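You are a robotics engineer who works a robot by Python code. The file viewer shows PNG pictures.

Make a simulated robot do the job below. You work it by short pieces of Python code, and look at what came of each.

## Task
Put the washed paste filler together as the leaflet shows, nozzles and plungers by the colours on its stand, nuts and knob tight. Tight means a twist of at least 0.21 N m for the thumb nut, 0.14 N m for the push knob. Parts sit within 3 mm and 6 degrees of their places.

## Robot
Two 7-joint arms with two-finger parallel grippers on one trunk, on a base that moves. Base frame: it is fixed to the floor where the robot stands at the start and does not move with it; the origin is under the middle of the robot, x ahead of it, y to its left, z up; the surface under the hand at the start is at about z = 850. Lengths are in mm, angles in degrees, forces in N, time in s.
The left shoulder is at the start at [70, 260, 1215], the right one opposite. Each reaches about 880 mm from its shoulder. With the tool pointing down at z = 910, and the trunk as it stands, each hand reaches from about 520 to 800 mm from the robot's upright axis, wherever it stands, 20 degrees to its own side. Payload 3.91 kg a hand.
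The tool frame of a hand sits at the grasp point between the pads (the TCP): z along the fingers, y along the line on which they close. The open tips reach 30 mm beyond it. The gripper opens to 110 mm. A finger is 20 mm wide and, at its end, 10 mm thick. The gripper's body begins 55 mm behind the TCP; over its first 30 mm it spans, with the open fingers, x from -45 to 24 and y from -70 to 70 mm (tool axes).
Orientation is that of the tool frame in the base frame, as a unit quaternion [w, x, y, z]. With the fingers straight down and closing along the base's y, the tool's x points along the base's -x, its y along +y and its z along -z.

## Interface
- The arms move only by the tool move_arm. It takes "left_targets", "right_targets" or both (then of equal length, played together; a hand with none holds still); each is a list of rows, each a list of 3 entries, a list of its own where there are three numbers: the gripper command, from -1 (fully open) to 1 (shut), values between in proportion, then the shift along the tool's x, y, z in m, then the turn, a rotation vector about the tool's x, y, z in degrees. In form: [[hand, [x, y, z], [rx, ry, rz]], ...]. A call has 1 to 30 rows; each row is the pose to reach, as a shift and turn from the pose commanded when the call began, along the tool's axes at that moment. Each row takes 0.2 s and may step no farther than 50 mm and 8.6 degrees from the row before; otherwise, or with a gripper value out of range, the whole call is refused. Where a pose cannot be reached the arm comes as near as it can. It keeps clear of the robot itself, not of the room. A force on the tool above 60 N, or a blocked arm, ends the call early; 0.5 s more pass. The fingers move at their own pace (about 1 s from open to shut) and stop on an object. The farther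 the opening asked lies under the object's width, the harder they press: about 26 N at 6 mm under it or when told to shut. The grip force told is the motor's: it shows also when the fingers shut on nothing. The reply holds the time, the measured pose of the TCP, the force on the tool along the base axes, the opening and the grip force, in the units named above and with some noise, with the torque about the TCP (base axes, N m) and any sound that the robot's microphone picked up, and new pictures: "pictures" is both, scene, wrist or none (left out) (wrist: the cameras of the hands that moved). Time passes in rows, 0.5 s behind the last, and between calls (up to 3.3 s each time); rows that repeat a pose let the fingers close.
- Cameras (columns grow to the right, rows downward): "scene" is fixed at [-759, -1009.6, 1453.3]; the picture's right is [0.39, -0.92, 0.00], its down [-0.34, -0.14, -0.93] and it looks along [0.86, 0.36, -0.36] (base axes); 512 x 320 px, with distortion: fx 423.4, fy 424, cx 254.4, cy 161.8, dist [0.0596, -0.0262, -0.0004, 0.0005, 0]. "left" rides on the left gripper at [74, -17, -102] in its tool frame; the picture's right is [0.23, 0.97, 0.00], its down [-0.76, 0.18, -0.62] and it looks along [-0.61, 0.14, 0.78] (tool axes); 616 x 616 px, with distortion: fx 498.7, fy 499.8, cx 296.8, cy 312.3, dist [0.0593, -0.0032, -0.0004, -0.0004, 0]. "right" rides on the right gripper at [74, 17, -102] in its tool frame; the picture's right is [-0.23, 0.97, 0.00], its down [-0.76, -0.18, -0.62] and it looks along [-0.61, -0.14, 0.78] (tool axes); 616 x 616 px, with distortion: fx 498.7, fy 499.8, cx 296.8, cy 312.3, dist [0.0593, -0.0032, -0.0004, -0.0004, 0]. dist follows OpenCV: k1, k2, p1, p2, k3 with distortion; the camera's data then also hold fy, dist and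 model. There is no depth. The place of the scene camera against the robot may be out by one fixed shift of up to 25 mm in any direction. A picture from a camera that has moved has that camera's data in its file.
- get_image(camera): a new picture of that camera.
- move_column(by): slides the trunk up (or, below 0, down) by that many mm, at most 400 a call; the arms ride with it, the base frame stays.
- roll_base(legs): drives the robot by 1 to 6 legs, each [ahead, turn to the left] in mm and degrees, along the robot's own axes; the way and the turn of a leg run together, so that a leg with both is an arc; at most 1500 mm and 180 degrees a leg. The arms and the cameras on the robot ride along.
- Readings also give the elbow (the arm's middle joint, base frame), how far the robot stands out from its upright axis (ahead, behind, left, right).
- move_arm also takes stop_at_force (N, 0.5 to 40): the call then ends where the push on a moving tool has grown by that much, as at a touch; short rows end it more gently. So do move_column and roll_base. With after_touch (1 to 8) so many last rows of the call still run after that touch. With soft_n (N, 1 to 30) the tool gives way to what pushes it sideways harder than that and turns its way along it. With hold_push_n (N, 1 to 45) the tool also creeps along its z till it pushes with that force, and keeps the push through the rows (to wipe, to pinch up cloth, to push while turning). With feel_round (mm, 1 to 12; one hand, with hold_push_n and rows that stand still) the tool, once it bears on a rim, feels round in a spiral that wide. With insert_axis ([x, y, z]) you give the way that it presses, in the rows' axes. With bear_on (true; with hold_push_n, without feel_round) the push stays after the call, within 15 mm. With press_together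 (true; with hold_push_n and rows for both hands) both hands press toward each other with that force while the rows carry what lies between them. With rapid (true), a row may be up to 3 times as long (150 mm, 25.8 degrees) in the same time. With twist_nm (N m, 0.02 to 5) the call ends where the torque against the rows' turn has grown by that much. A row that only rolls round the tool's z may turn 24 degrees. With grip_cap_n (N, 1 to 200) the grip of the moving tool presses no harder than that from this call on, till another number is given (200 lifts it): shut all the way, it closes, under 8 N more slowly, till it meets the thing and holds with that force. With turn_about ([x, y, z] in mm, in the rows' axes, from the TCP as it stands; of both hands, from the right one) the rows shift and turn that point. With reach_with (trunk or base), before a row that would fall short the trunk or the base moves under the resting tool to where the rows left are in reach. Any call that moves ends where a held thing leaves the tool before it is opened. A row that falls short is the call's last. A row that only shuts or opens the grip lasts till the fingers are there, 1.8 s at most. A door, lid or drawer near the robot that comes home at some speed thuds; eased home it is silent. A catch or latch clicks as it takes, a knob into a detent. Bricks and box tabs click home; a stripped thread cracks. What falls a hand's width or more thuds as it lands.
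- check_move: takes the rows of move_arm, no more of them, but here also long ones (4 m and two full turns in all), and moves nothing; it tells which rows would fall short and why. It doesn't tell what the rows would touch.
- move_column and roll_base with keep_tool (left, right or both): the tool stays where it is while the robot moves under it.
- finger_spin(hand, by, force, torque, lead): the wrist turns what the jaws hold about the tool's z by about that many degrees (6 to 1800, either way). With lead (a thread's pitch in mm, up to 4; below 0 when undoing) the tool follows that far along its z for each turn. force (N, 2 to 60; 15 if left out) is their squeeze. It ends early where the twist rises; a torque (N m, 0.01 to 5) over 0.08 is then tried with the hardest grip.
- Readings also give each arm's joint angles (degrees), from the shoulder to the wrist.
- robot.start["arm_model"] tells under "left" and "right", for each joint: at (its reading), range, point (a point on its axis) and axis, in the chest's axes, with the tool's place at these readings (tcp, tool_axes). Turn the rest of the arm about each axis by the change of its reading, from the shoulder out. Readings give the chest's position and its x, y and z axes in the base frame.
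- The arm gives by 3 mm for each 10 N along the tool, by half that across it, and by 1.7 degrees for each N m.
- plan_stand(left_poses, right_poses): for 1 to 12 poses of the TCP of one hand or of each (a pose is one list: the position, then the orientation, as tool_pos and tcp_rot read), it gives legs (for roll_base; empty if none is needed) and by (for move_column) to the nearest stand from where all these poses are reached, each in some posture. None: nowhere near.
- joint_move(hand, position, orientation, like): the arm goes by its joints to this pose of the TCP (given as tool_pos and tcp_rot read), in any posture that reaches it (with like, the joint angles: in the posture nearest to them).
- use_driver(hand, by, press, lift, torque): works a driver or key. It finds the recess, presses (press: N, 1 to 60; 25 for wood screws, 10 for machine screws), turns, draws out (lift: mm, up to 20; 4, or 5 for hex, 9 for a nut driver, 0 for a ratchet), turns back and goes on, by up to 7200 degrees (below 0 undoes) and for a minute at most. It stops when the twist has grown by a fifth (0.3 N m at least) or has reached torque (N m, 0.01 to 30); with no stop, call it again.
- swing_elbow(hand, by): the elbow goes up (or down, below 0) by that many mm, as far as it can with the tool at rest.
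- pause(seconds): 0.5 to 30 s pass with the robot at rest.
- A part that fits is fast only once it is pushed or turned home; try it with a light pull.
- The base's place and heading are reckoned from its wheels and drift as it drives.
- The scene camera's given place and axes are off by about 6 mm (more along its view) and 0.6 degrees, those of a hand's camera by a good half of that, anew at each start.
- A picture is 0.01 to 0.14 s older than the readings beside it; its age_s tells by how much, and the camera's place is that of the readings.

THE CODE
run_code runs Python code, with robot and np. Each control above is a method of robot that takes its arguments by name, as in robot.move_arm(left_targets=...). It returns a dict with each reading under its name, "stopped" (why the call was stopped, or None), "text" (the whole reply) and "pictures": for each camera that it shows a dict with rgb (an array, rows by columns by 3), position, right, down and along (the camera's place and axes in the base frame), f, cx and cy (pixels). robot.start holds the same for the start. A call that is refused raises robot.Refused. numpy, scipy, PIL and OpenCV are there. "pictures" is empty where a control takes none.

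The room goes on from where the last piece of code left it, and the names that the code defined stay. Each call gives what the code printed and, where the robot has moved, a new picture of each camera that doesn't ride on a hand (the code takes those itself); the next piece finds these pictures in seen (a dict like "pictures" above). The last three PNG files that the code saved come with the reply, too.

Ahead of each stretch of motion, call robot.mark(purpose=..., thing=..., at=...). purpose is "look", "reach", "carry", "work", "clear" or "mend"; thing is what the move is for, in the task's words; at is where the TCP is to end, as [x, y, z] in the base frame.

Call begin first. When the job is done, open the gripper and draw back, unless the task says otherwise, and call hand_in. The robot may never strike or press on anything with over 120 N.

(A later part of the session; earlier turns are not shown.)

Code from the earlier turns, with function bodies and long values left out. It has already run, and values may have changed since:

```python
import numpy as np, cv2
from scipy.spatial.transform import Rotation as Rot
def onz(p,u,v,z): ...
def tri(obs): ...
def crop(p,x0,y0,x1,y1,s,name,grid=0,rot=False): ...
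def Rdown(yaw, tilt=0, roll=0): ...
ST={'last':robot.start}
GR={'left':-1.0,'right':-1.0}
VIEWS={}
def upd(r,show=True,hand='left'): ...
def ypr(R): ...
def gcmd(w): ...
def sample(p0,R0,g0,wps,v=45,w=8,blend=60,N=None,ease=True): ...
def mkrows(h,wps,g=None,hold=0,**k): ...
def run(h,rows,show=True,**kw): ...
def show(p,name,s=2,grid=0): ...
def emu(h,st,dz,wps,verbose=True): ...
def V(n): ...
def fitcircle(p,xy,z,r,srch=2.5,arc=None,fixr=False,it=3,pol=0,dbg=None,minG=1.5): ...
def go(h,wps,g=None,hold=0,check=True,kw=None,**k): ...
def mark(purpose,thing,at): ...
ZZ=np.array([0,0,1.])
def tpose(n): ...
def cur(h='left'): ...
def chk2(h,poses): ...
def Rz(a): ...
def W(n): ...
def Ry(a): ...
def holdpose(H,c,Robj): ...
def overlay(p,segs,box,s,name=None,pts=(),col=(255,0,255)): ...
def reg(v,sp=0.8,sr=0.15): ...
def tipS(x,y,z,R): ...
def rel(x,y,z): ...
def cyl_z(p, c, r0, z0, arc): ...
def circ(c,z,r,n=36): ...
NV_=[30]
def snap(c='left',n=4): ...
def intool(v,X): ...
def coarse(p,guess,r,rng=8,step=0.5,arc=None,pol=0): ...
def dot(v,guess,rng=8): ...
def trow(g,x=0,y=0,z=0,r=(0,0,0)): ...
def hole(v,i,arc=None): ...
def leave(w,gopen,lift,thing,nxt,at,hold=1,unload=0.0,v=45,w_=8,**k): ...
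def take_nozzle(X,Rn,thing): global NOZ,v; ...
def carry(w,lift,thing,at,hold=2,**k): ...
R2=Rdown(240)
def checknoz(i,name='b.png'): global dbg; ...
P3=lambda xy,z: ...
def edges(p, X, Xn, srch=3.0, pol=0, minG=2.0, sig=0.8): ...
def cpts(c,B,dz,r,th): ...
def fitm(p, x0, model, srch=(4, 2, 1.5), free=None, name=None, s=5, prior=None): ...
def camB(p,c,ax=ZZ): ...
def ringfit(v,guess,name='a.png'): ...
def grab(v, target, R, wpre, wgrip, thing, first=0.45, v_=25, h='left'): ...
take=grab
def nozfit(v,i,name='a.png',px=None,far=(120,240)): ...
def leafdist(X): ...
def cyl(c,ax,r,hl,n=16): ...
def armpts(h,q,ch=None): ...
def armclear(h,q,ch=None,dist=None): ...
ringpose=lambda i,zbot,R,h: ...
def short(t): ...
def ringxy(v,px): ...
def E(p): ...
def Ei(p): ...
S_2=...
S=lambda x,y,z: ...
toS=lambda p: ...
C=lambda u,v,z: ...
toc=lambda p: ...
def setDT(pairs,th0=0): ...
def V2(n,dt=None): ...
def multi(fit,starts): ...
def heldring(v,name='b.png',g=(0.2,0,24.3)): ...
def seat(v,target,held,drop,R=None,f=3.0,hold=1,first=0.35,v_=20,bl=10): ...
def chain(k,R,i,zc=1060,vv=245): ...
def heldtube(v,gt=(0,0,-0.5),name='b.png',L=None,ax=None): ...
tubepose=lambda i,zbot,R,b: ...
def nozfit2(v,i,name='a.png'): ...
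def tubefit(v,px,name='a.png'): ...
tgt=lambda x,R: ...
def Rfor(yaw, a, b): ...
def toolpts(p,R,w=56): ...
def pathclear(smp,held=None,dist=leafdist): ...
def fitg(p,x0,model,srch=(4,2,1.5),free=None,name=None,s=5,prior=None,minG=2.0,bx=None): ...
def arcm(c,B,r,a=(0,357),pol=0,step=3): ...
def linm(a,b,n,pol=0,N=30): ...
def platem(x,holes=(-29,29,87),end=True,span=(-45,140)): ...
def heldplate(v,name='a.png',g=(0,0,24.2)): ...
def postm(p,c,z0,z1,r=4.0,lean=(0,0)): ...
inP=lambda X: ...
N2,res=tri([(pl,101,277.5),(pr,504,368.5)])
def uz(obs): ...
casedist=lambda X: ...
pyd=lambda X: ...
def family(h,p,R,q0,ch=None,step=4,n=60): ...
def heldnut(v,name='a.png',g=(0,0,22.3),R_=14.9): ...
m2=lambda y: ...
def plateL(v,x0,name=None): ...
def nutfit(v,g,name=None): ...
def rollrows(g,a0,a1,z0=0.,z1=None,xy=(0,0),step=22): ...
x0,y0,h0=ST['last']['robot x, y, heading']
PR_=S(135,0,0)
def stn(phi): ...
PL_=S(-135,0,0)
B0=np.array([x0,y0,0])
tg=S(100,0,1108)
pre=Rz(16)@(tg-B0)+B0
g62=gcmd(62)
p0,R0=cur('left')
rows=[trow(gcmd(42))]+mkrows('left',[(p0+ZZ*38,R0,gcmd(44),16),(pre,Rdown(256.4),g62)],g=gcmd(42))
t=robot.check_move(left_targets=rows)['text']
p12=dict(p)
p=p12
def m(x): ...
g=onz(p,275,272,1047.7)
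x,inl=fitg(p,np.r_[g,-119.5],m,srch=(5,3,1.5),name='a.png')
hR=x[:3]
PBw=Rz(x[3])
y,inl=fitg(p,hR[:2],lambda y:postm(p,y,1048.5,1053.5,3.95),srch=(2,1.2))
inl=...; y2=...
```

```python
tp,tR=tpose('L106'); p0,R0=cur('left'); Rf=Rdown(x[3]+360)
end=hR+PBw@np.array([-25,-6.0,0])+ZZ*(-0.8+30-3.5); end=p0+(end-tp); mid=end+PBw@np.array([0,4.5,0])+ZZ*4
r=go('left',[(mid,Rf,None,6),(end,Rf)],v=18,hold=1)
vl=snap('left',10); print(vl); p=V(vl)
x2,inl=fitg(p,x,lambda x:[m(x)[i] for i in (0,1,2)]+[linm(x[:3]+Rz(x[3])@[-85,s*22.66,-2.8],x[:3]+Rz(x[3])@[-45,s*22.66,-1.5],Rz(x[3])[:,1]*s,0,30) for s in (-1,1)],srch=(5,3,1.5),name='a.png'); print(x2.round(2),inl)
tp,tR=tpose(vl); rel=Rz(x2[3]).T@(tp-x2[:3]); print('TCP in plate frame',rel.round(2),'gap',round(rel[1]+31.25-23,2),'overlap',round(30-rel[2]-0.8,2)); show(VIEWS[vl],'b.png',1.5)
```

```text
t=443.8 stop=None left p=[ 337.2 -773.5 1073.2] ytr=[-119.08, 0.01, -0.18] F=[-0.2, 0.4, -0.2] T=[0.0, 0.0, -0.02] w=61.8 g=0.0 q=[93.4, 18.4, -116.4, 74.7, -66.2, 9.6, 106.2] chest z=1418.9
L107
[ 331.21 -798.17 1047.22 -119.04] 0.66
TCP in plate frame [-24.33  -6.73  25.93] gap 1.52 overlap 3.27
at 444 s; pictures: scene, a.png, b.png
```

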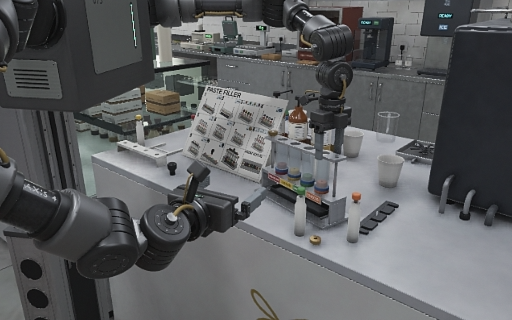

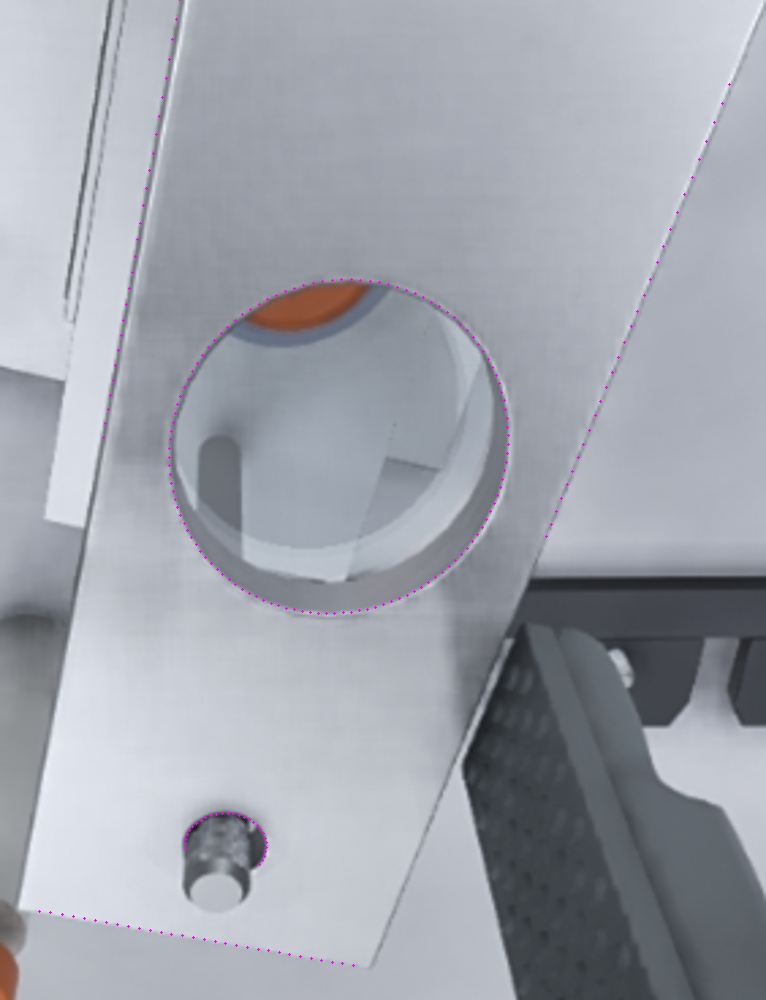

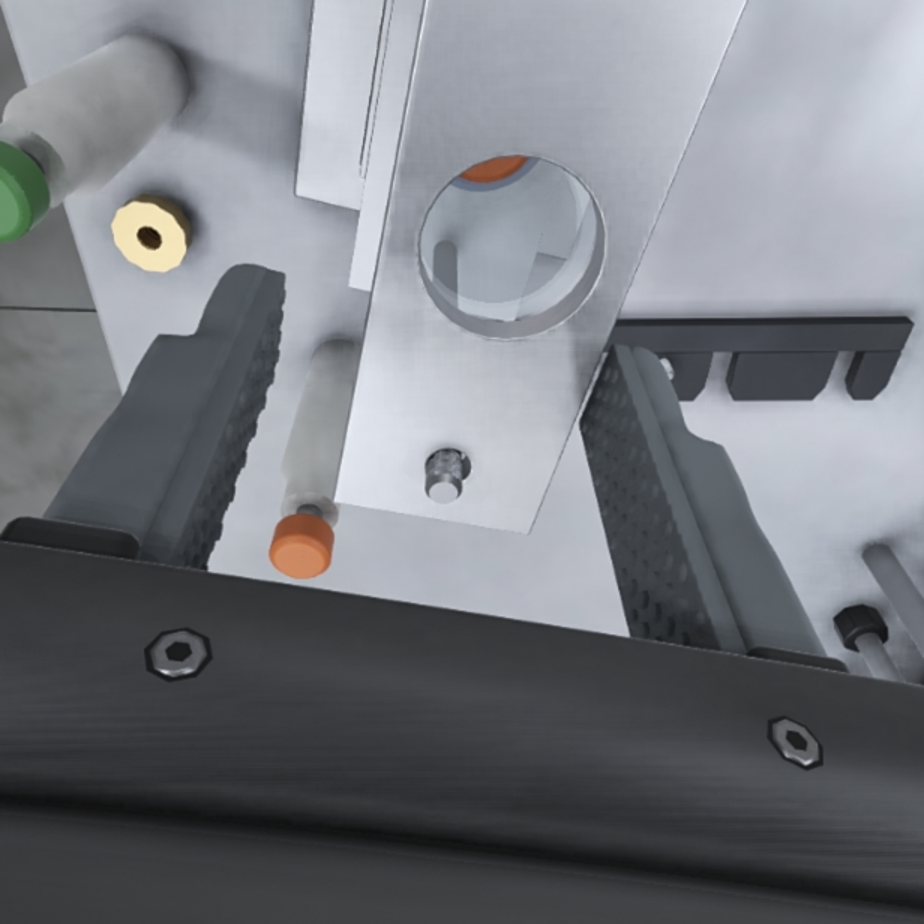

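```python
g_=GR['left']; rows=[trow(g_,0,-y_,z_) for y_,z_ in ((0.8,0.2),(1.4,0.5),(1.8,0.9),(2.15,1.3),(2.45,1.7),(2.7,2.0),(2.7,2.0))]
r=run('left',rows,stop_at_force=2.0)
vl=snap('left',10); vr=snap('right',8); print(vl,vr); crop(VIEWS[vl],200,150,480,400,3.5,'a.png'); crop(VIEWS[vr],140,20,440,220,3.3,'b.png')
```

```text
t=445.3 stop=None left p=[ 335.7 -772.4 1071.6] ytr=[-119.07, 0.1, -0.05] F=[0.3, 1.0, 0.9] T=[-0.01, 0.02, 0.01] w=61.8 g=0.0 q=[93.2, 18.4, -116.2, 75.0, -66.2, 9.3, 106.5] chest z=1417.8
L108 R108
at 445 s; pictures: scene, a.png, b.png
```

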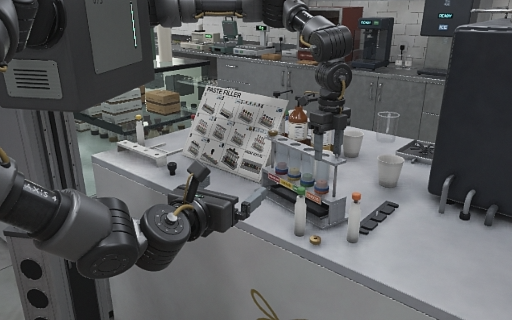

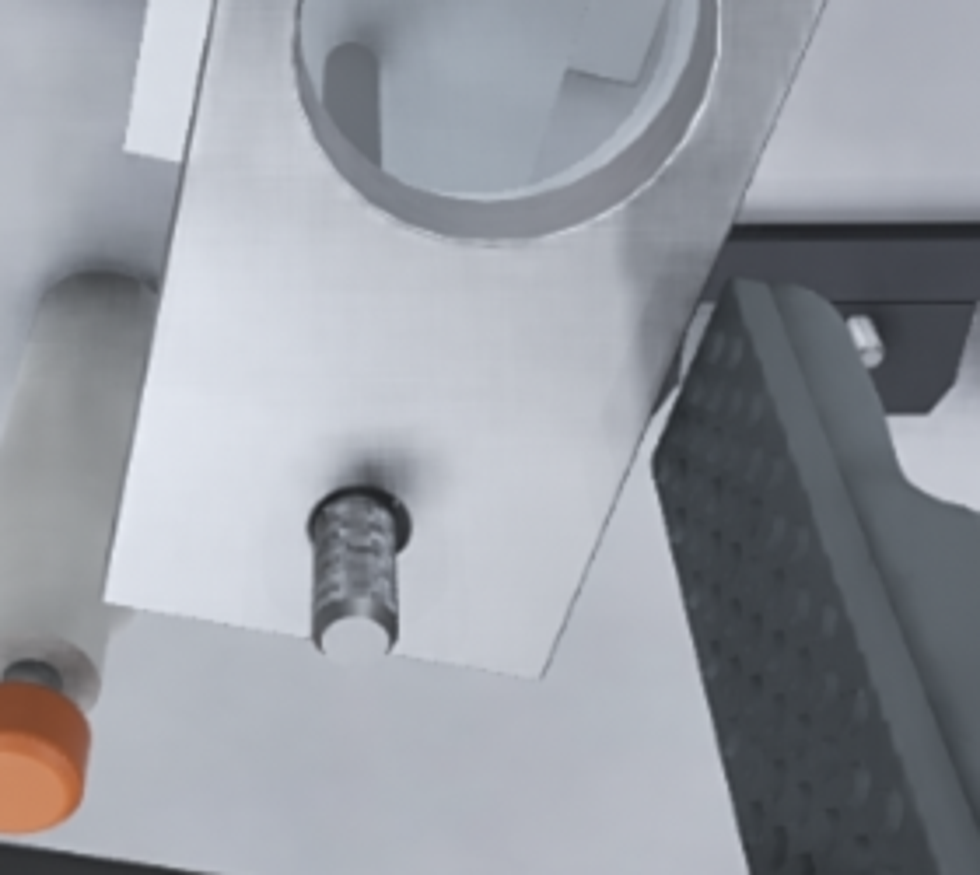

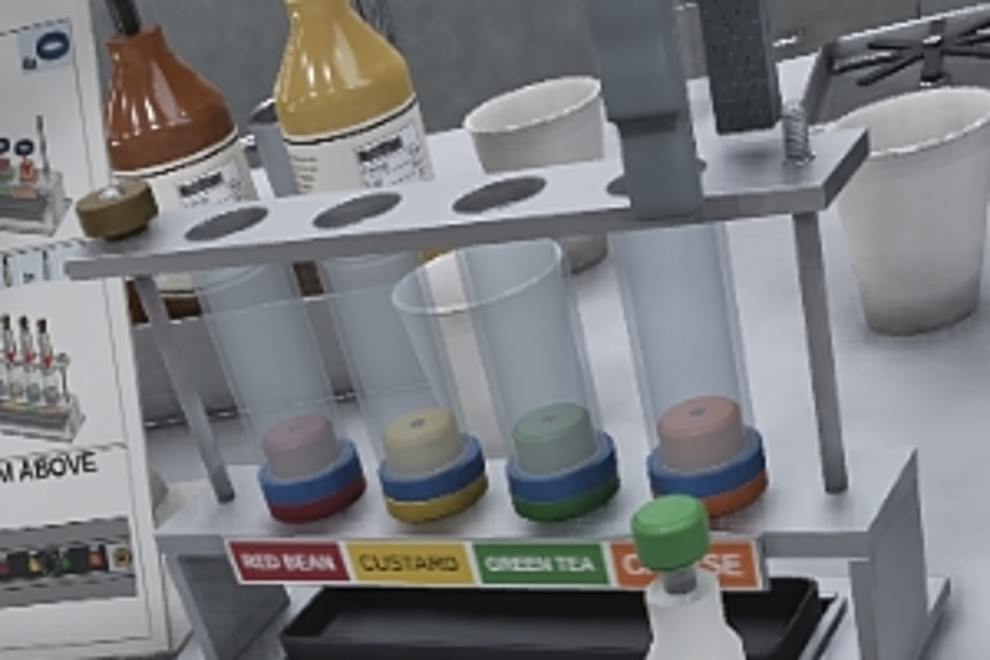

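```python
postR=hR+PBw@np.array([0.4,-0.9,0]); postR[2]=1039.6
setDT([(S_2(135,0,1039.6),postR)])
print(S(-135,0,0),S(135,0,0))
pl=V('L106'); pr=V('R106'); pl2=V('L107')
N2,res=tri([(pl,105.3,152),(pr,413.5,279),(pl2,99.5,158)]); print('nut2',N2.round(1),res)
crop(pl,0,20,150,190,6,'a.png',grid=20); crop(pr,320,160,510,310,5,'b.png',grid=20)
PG,res=tri([(pl,13,128),(pr,342.5,176)]); print('green cap',PG.round(1),res, np.linalg.norm((PG-N2)[:2]), np.degrees(np.arctan2(*(PG-N2)[1::-1])))
PO,res=tri([(pl,197.5,339),(pr,479.5,128),(pl2,200.5,372)]); print('orange cap',PO.round(1),res, np.linalg.norm((PO-N2)[:2]), np.degrees(np.arctan2(*(PO-N2)[1::-1])))
g=onz(pl,100,58,851); B=camB(pl,g); xb,inl=fitm(pl,np.r_[g,15],lambda x:[(x[:3],B,0,x[3],(-70,70),0)],free=[0,1],srch=(6,3,2)); print('green foot',xb,inl)
```

```text
DT [ 0.22  0.13 -0.24] [-0.   0.   0.  -0.1]
[ 462.36556931 -563.38707432    0.        ] [ 329.92638525 -798.67384089    0.        ]
nut2 [ 203.7 -786.8  863.8] [array([ 0.1, -0.4]), array([-0.6,  0.3]), array([0.4, 1.6])]
green cap [ 229.7 -735.9  985. ] [array([0.4, 0.6]), array([-0.3,  0.1])] 57.23809416390912 62.90119524291817
orange cap [ 255.4 -872.6  983.9] [array([0.1, 0.7]), array([-0.6,  0.6]), array([0.1, 0.5])] 100.13773065102403 -58.892601342068154
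green foot [ 226.02516745 -735.57156159  851.           15.        ] 0.68
at 445 s; pictures: a.png, b.png
```

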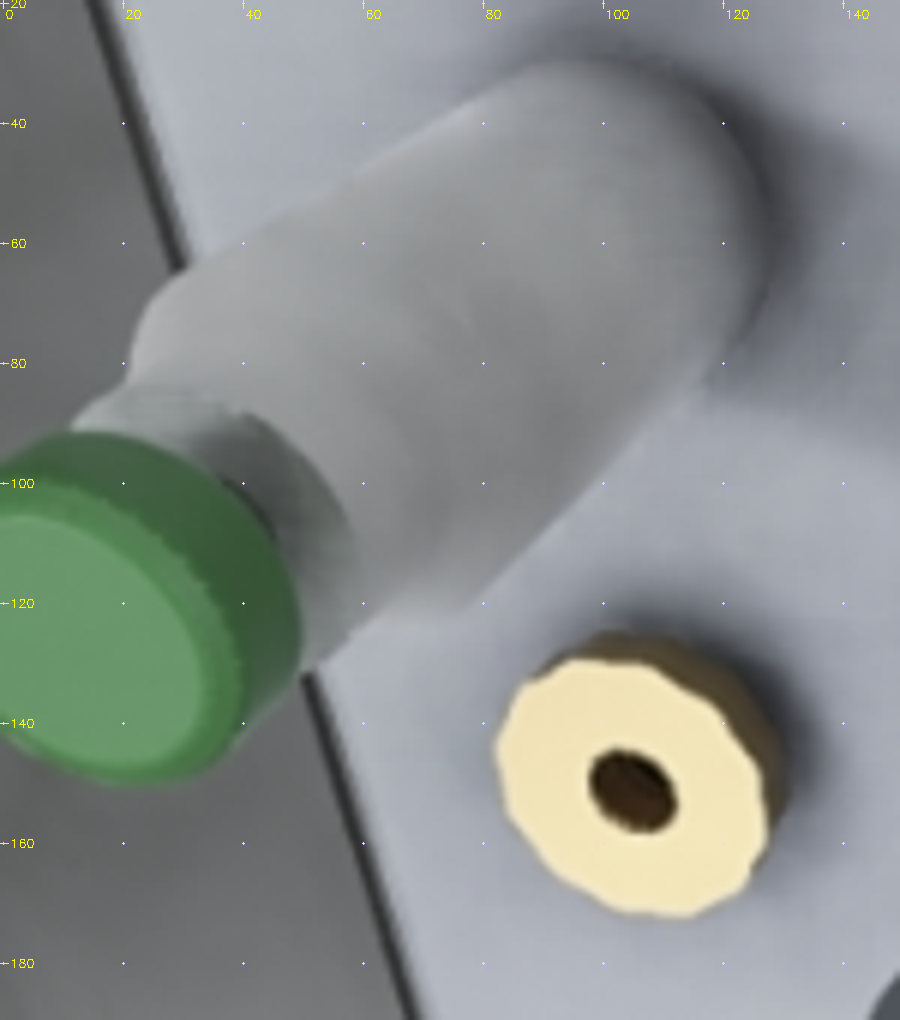

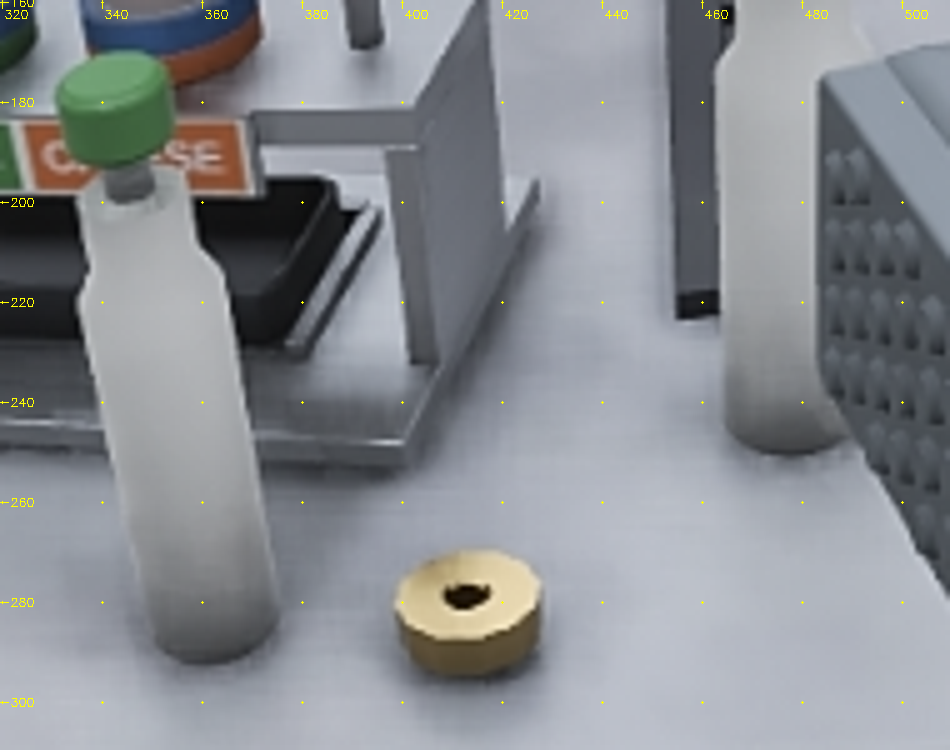

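```python
Rn2=Rdown(259); g44=gcmd(44); p0,R0=cur('left'); g_=GR['left']
out=[(p0+ZZ*30,R0,g_,14),(P3(N2,1075),Rn2,g44,40),(P3(N2,925),Rn2,g44)]
PRp=S(135,0,0)
t=chk2('left',[o[:2] for o in out]+[(P3(N2,886),Rn2),(P3(N2,1100),Rn2),(P3(PRp,1125),Rdown(290)),(P3(PRp,1070),Rdown(290))]); print(t)
pgd=lambda X: min(np.hypot(max(0,np.linalg.norm((X-PG)[:2])-15),max(0,X[2]-946)),np.hypot(max(0,np.linalg.norm((X-PG)[:2])-11.5),max(0,X[2]-986)))
def boxpts(p,R,w):
    P=[[x,y,z] for x in (-24,24) for y in range(-65,66,5) for z in (-55,-70,-85,-100)]+[[39*np.cos(a),39*np.sin(a),-100] for a in np.arange(0,6.28,0.2)]
    return np.vstack([np.array(P,float)@R.T+p,toolpts(p,R,w)])
print(min(min(pgd(x) for x in boxpts(p_,R_,44)) for p_,R_,_ in sample(p0,R0,g_,out+[(P3(N2,886),Rn2,g44)],v=12,w=3)))
if 'every row' in t:
    mark('reach','thumb nut',P3(N2,887)); r=go('left',out,hold=2,v=42)
    vl=snap('left',6); vr=snap('right',6); print(vl,vr); show(VIEWS[vl],'b.png',1.5); crop(VIEWS[vr],280,40,520,310,3.6,'c.png')
    x,inl=nutfit(vl,coarse(V(vl),N2,5.1,6,pol=1),'a.png'); print(x.round(2),inl)
```

```text
every row is in reach
7.134855661325588
t=447.8 stop=None left p=[ 203.8 -786.   923.5] ytr=[-101.16, 0.15, 0.09] F=[0.6, -0.6, -0.6] T=[-0.04, -0.03, 0.07] w=44.5 g=0.2 q=[74.4, -4.2, -119.3, 45.3, -59.0, 7.2, 122.2] chest z=1421.0
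L109 R109
[ 204.35 -786.71  861.04] 0.76
at 448 s; pictures: scene, b.png, c.png, a.png
```

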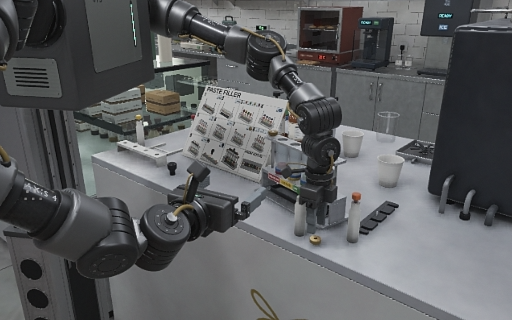

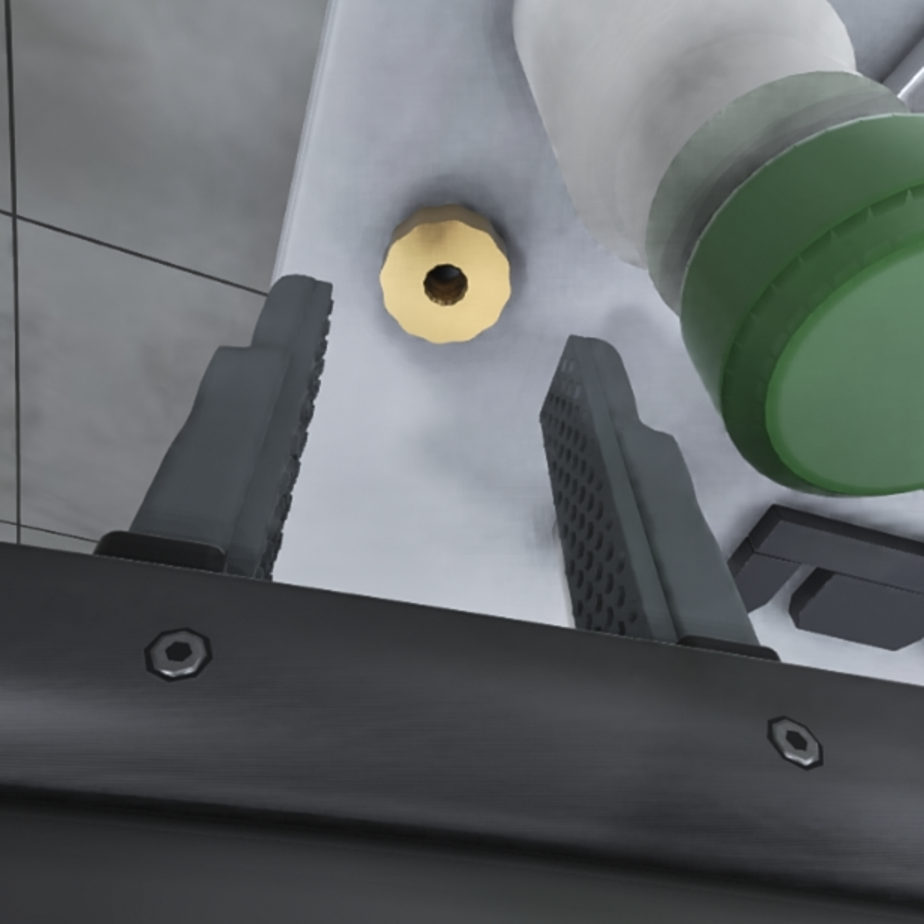

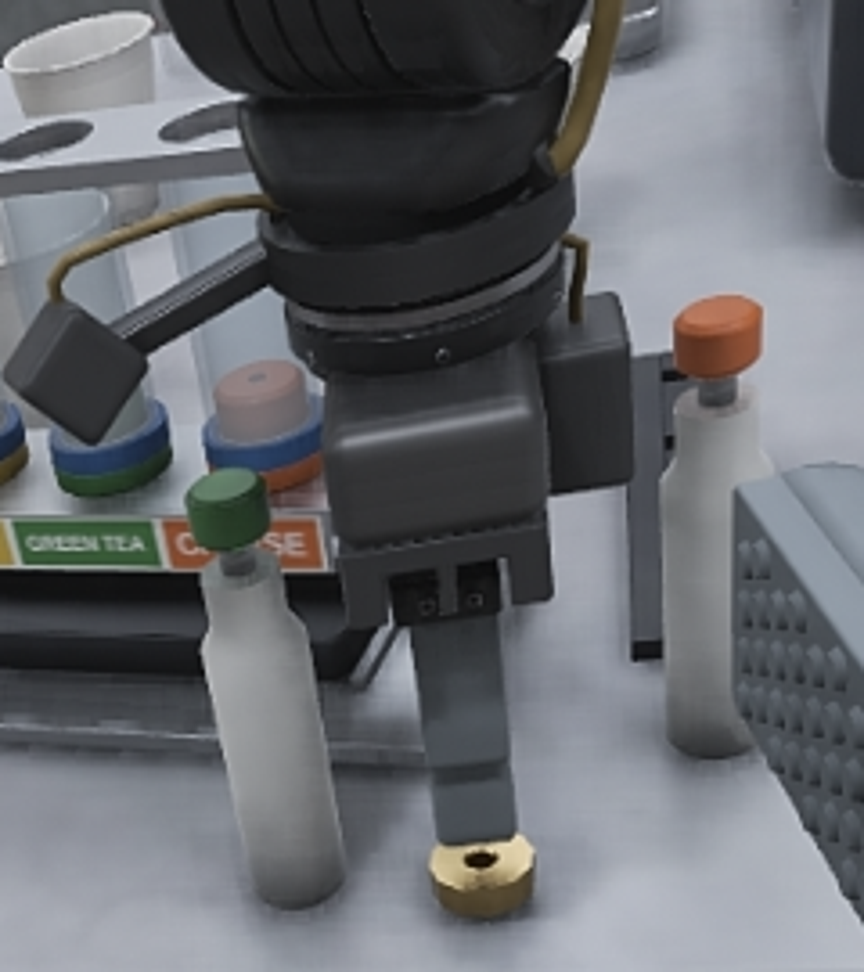

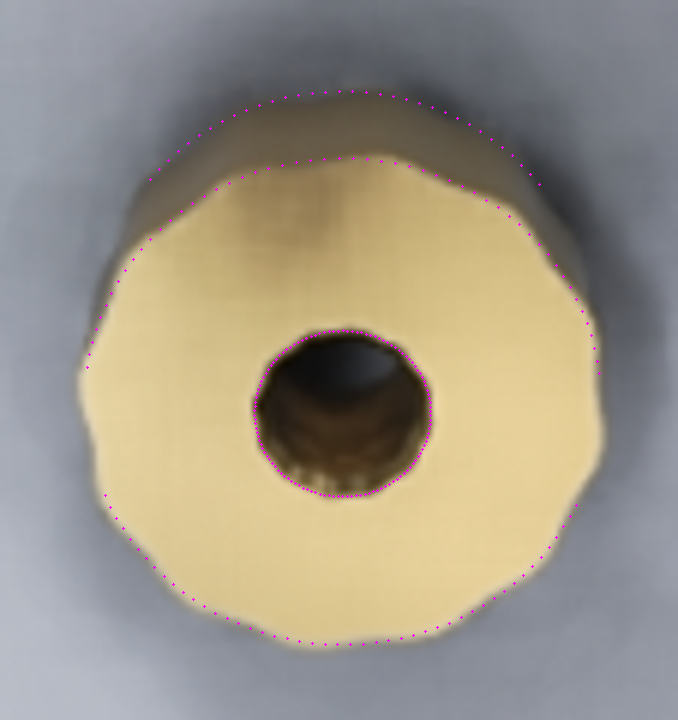

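```python
r=take('L109',x+ZZ*23.5,Rn2,42,24.5,'thumb nut',first=0.3,v_=20)
vl=snap('left',6); vr=snap('right',4); print(vl); hn=heldnut(vl,'c.png',g=(0,0,23)); crop(VIEWS[vr],280,60,520,330,3.2,'b.png')
if 26<r['left_gripper_width']<31:
    Rpo=Rdown(300); Hn=postR+ZZ*(15.5+36+13)-Rpo@hn; p0,R0=cur('left')
    r=carry([(P3(p0,1040),R0,None,20),(P3(p0,1110)+[15,-2,0],Rdown(275),None,35),(Hn+ZZ*12,Rpo,None,12),(Hn,Rpo)],60,'thumb nut',postR+ZZ*34,v=42)
    vl=snap('left',8); vr=snap('right',6); print(vl,vr); show(VIEWS[vl],'a.png',1.5,grid=50)
```

```text
shift [  0.6  -0.8 -39.1]
t=450.3 stop=None left p=[ 204.1 -787.1  883.8] ytr=[-100.53, -0.03, 0.21] F=[0.2, 0.0, -0.7] T=[0.0, -0.01, -0.03] w=29.0 g=15.5 q=[69.4, -9.1, -125.1, 32.8, -55.1, 12.9, 119.6] chest z=1420.2
L110
held nut [ 0.55  0.03 21.64] 0.73
t=453.0 stop=None left p=[ 329.8 -799.2 1126.2] ytr=[-60.14, -0.19, 0.15] F=[0.0, -0.7, 0.3] T=[0.03, -0.02, -0.01] w=29.0 g=14.9 q=[95.3, 15.4, -110.2, 66.7, -74.8, 12.2, 159.6] chest z=1422.5
L111 R111
at 453 s; pictures: scene, c.png, b.png, a.png
```

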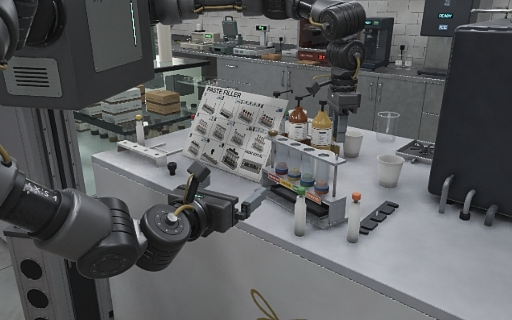

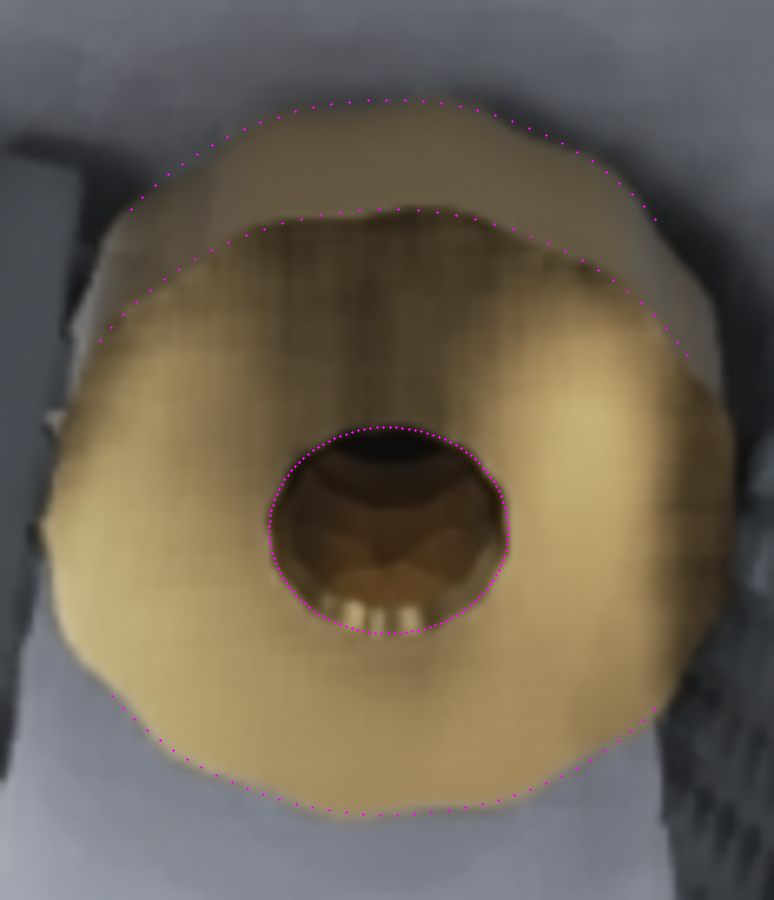

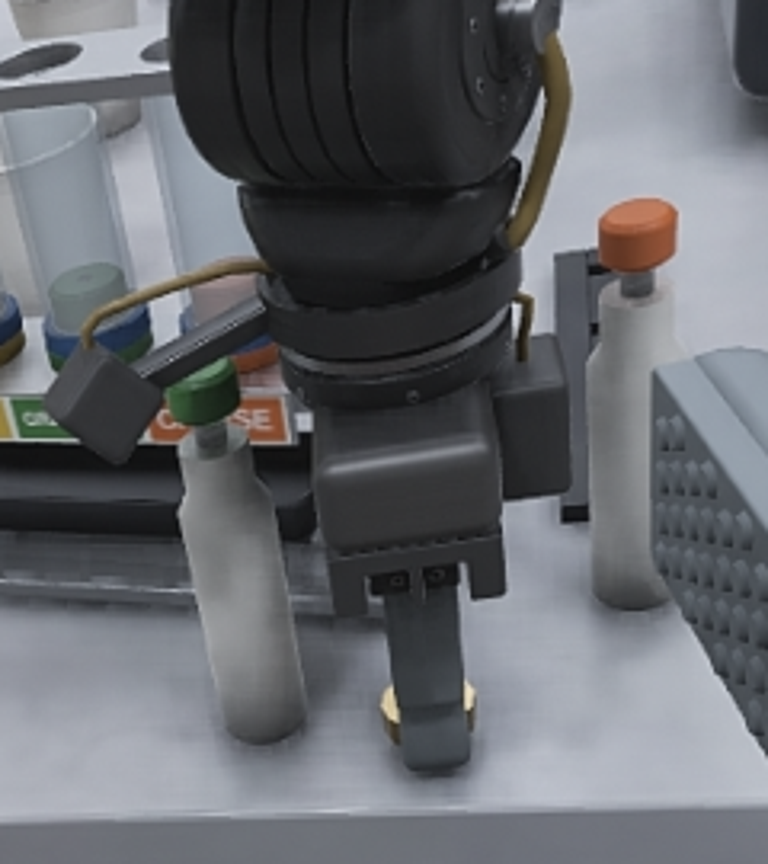

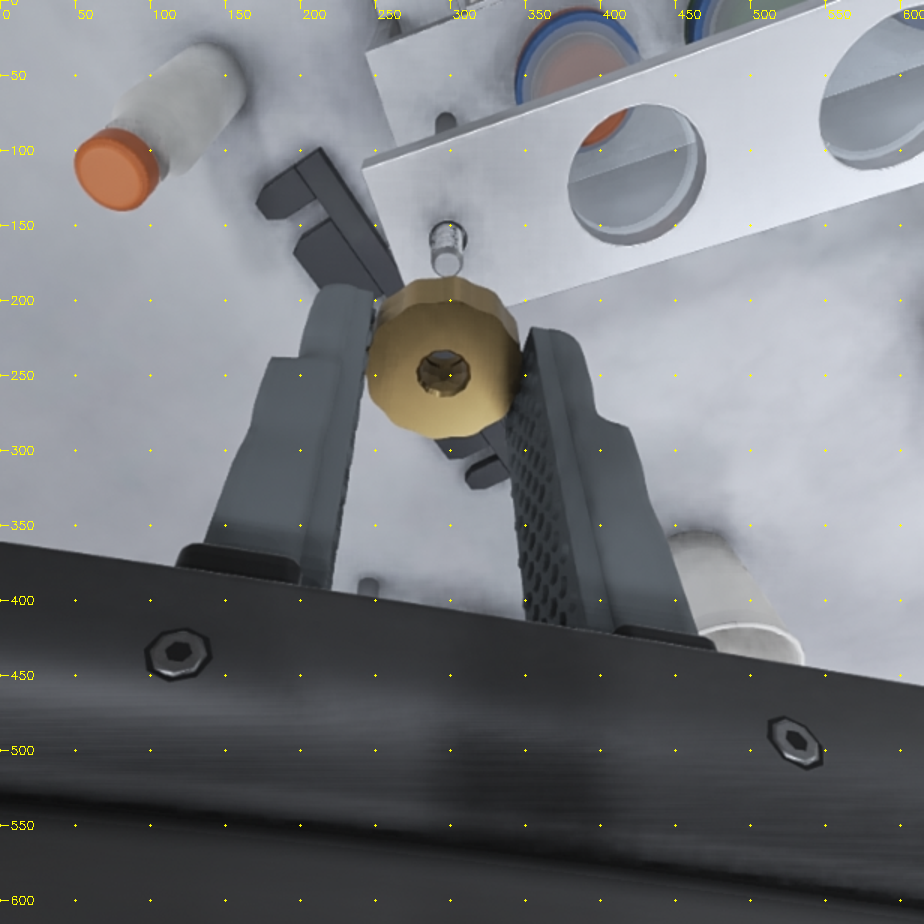

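```python
crop(V('L111'),150,40,500,400,2.5,'a.png',grid=20)
crop(V('R111'),140,20,440,220,3,'b.png',grid=20)
print(hn, postR)
```

```text
[ 0.54693177  0.03403972 21.63886291] [ 329.93832597 -798.69510302 1039.6       ]
at 453 s; pictures: a.png, b.png
```

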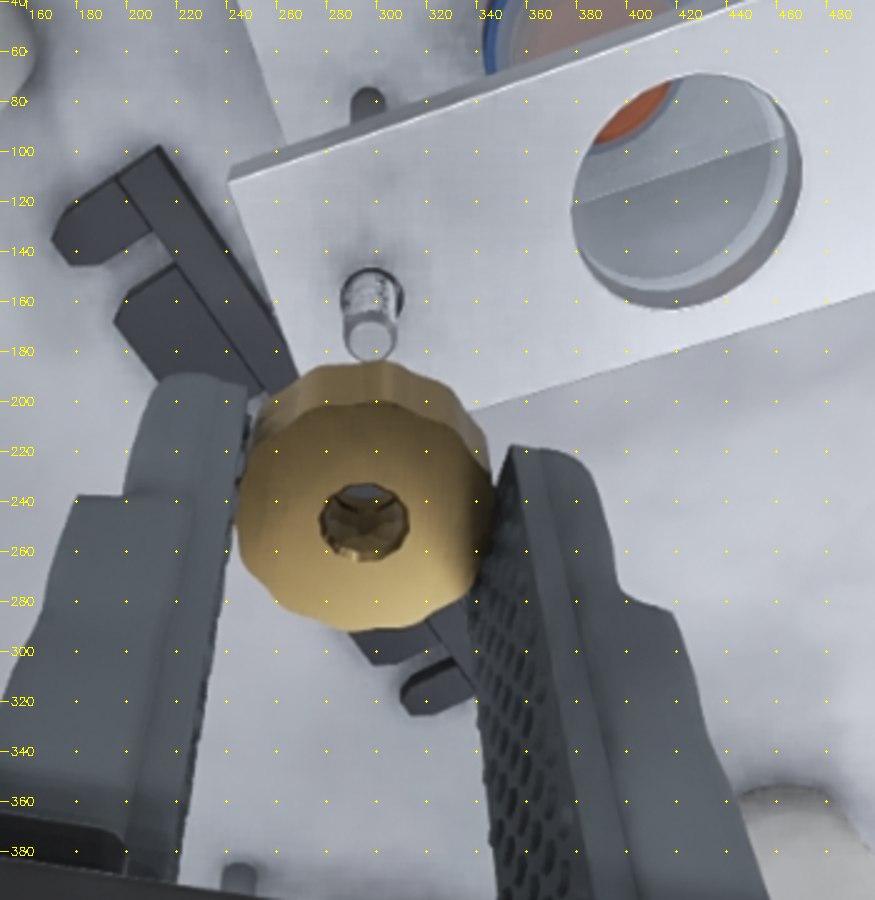

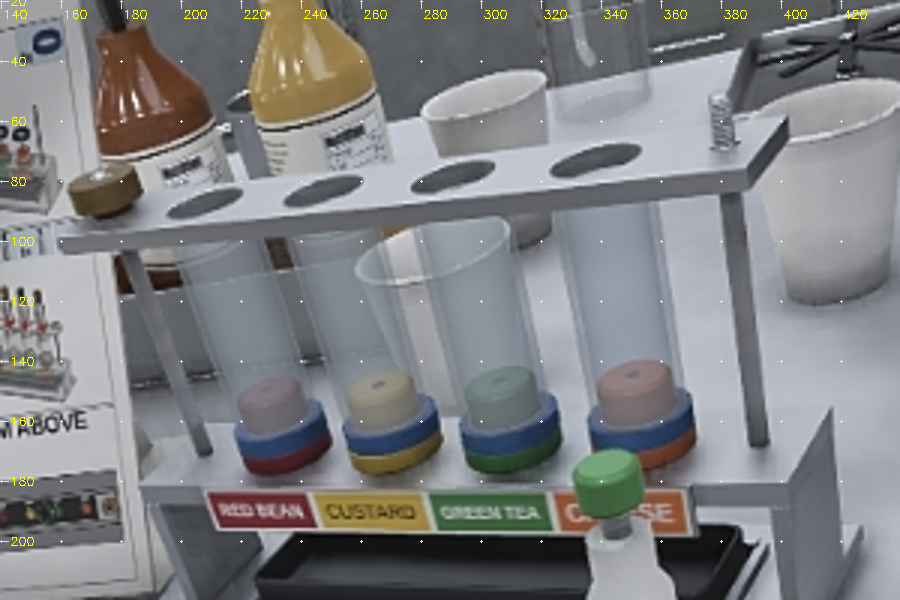

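```python
v='L111'; p=V(v)
c0=onz(p,299,160,1039.6); print('hole',c0.round(1),'tip',onz(p,298,175,1055).round(1),'h4',onz(p,424,116,1039.6).round(1))
h4=onz(p,424,116,1039.6); yaw=np.degrees(np.arctan2(*(c0-h4)[1::-1])); print(yaw,np.linalg.norm(c0-h4))
def m(x):
    B=Rz(x[3]); c=x[:3]; ex,ey=B[:,0],B[:,1]
    return [arcm(c+ex*87,B,16.39),linm(c+ex*70+ey*22.66,c+ex*146+ey*22.66,ey,0,60),linm(c+ex*70-ey*22.66,c+ex*125-ey*22.66,-ey,0,60),linm(c+ex*149.65+ey*20,c+ex*149.65-ey*8,ex,0,30)]
x0_=np.r_[h4-Rz(yaw)[:,0]*87,yaw]
xp,inl=fitg(p,x0_,m,srch=(5,3,1.5),name='a.png'); print(xp.round(2),inl, 'post hole',(xp[:3]+Rz(xp[3])[:,0]*135).round(2))
crop(p,270,135,330,195,14,'b.png',grid=10)
print(heldnut(v,'c.png'))
```

```text
hole [ 330.6 -797.8 1039.6] tip [ 329.9 -797.7 1055. ] h4 [ 352.8 -755.5 1039.6]
-117.64916371955493 47.81684752906578
[ 396.45 -680.46 1039.06 -119.39] 0.9 post hole [ 330.2  -798.08 1039.06]
held nut [ 0.56  0.05 21.7 ] 0.78
[ 0.55744725  0.0453341  21.69904708]
at 453 s; pictures: a.png, b.png, c.png
```

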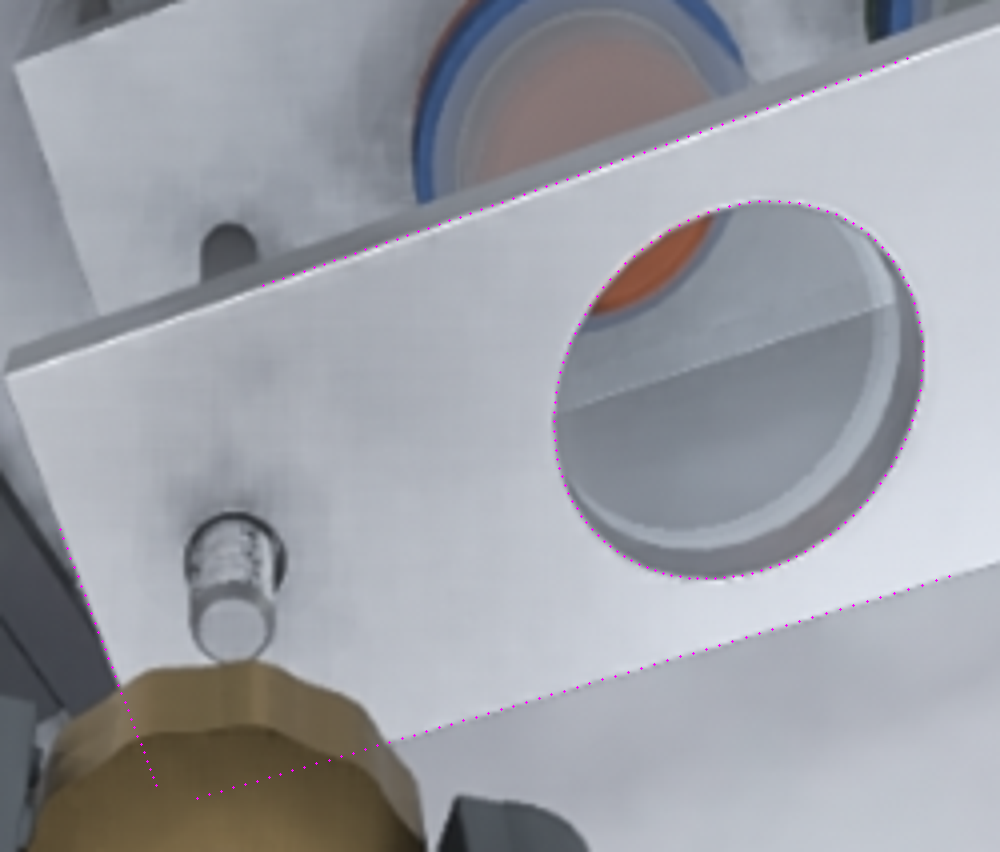

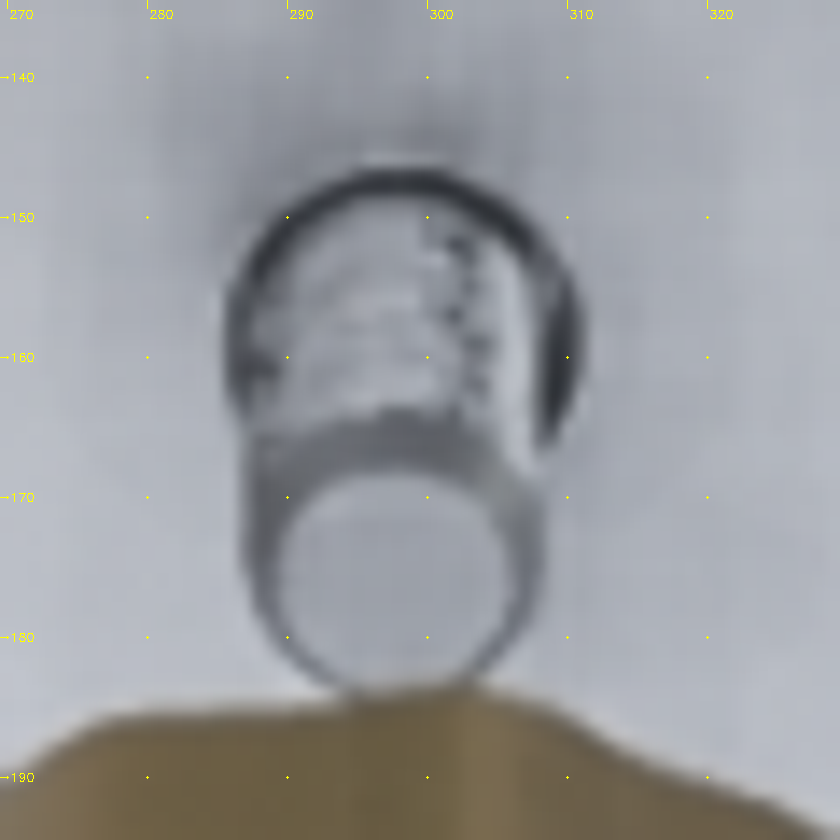

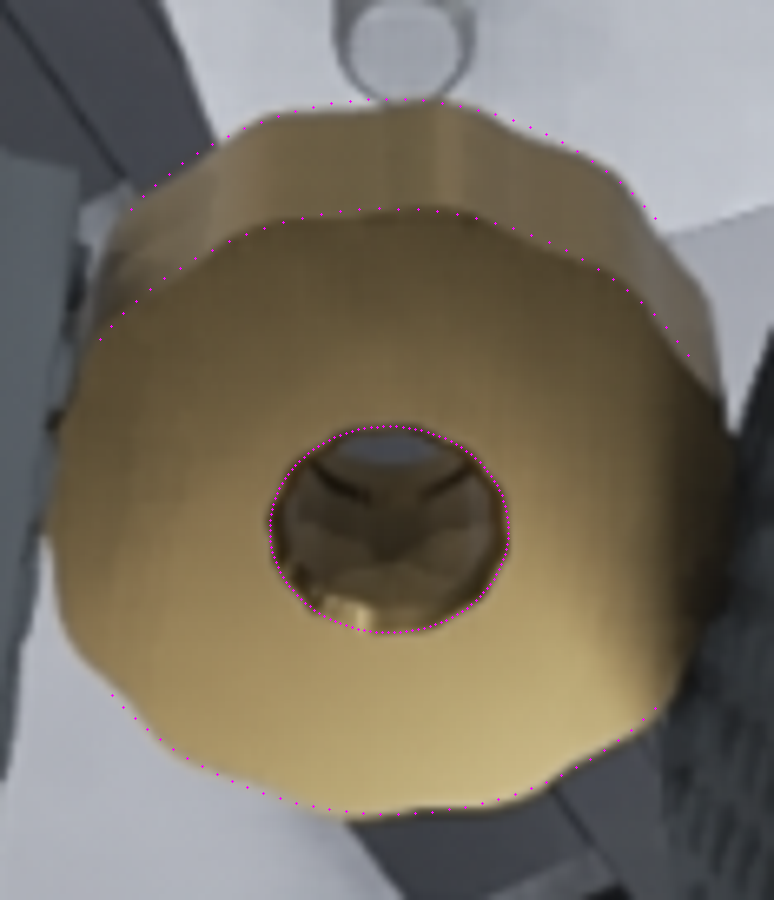

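```python
tip=onz(p,297.8,176.3,1054.5); print(tip.round(2))
pr=np.r_[0.5*(tip[:2]+np.array([330.2,-798.08])),1054.5]
tp,tR=tpose(v); print((tp+tR@hn).round(2), ypr(tR))
mark('carry','thumb nut',[pr[0],pr[1],1078])
r=seat(v,pr+ZZ*13,hn,5,f=2.5,first=0.6)
print(snap('left'),snap('right'))
crop(V('L%d'%NV_[0]),150,40,500,400,2.5,'a.png',grid=20)
crop(V('R%d'%NV_[0]),320,10,440,110,7,'b.png',grid=20)
```

```text
[ 330.31 -798.23 1054.5 ]
[ 329.53 -798.69 1104.66] [-60.14  -0.19   0.15]
shift [  0.7   0.5 -37.2]
t=455.5 stop=stopped in row 4 (left hand): the force on the tool changed by as much as was asked; the commanded pose now lies on the row's line, as far along as the tool got left p=[ 332.  -800.6 1088.3] ytr=[-60.11, -0.15, 0.14] F=[0.1, 0.8, -0.9] T=[0.0, 0.02, 0.02] w=28.7 g=15.5 q=[92.5, 14.5, -113.2, 64.6, -70.6, 11.8, 159.2] chest z=1421.5
   >> ["stopped in row 4 (left hand): the force on the tool changed by as much as was asked; the commanded pose now lies on the row's line, as far along as the tool got"]
L112 R112
at 455 s; pictures: scene, a.png, b.png
```

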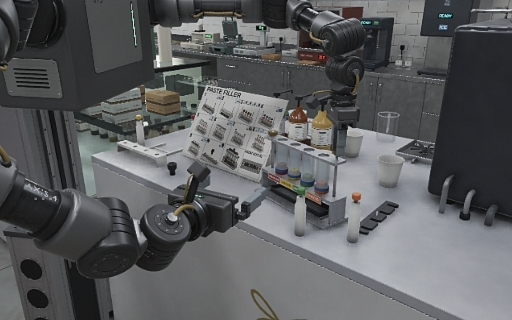

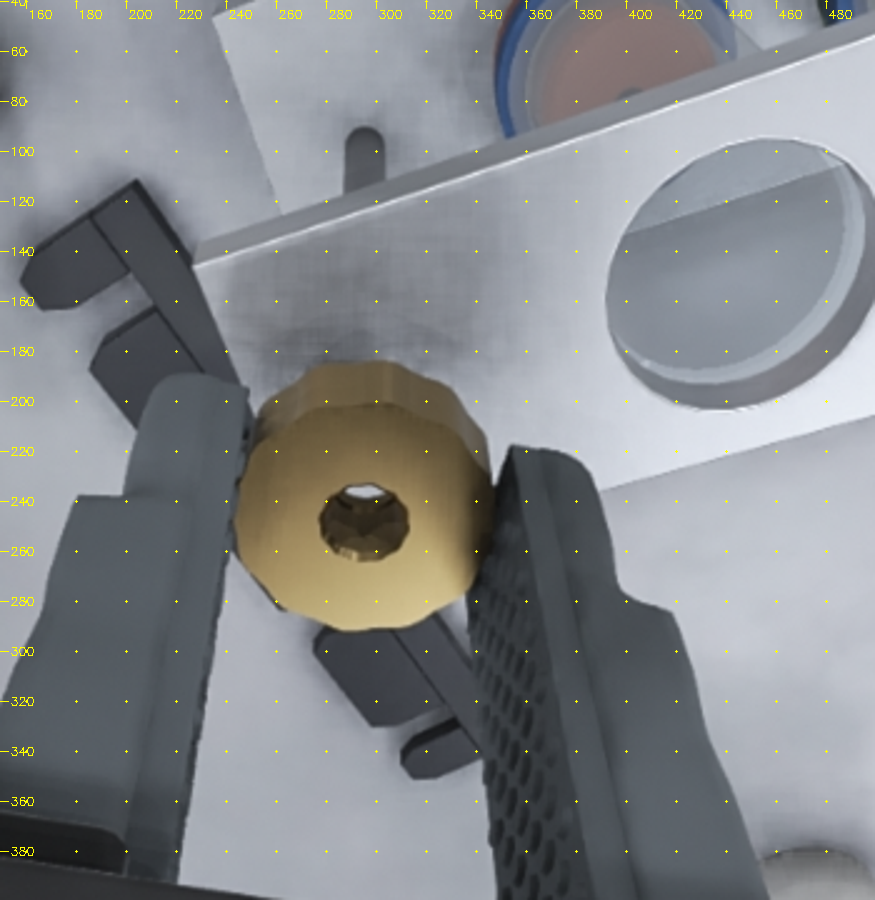

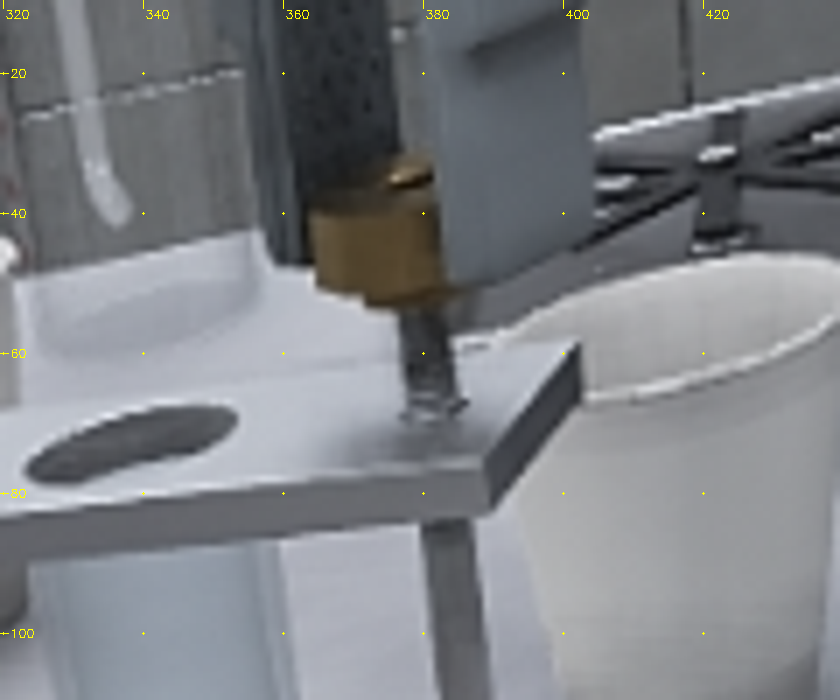

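```python
v='L112'; p=V(v)
def mR(x):
    B=Rz(x[3]); c=x[:3]; ex,ey=B[:,0],B[:,1]
    return [arcm(c+ex*87,B,16.39),linm(c+ex*70+ey*22.66,c+ex*146+ey*22.66,ey,0,60),linm(c+ex*70-ey*22.66,c+ex*108-ey*22.66,-ey,0,60),linm(c+ex*149.65+ey*21,c+ex*149.65+ey*8,ex,0,30)]
h4=onz(p,447,148,1039.3)
xp,inl=fitg(p,np.r_[h4-Rz(-119.4)[:,0]*87,-119.4],mR,srch=(6,3,1.5),name='a.png'); ph=xp[:3]+Rz(xp[3])[:,0]*135; print(xp.round(2),inl,'post hole',ph.round(2))
print('post hole in tool',intool(v,ph).round(2), 'nut', heldnut(v,'b.png'))
print(tpose(v)[0], cur('left')[0])
```

```text
[ 396.62 -680.69 1038.9  -119.27] 0.81 post hole [ 330.62 -798.45 1038.9 ]
held nut [ 0.31  0.09 21.94] 0.67
post hole in tool [ 2.35 -0.31 49.34] nut [ 0.31409425  0.08579691 21.93876745]
[ 332.01824253 -800.50824257 1088.23915826] [ 332.01459403 -800.56659405 1088.2513266 ]
at 455 s; pictures: a.png, b.png
```

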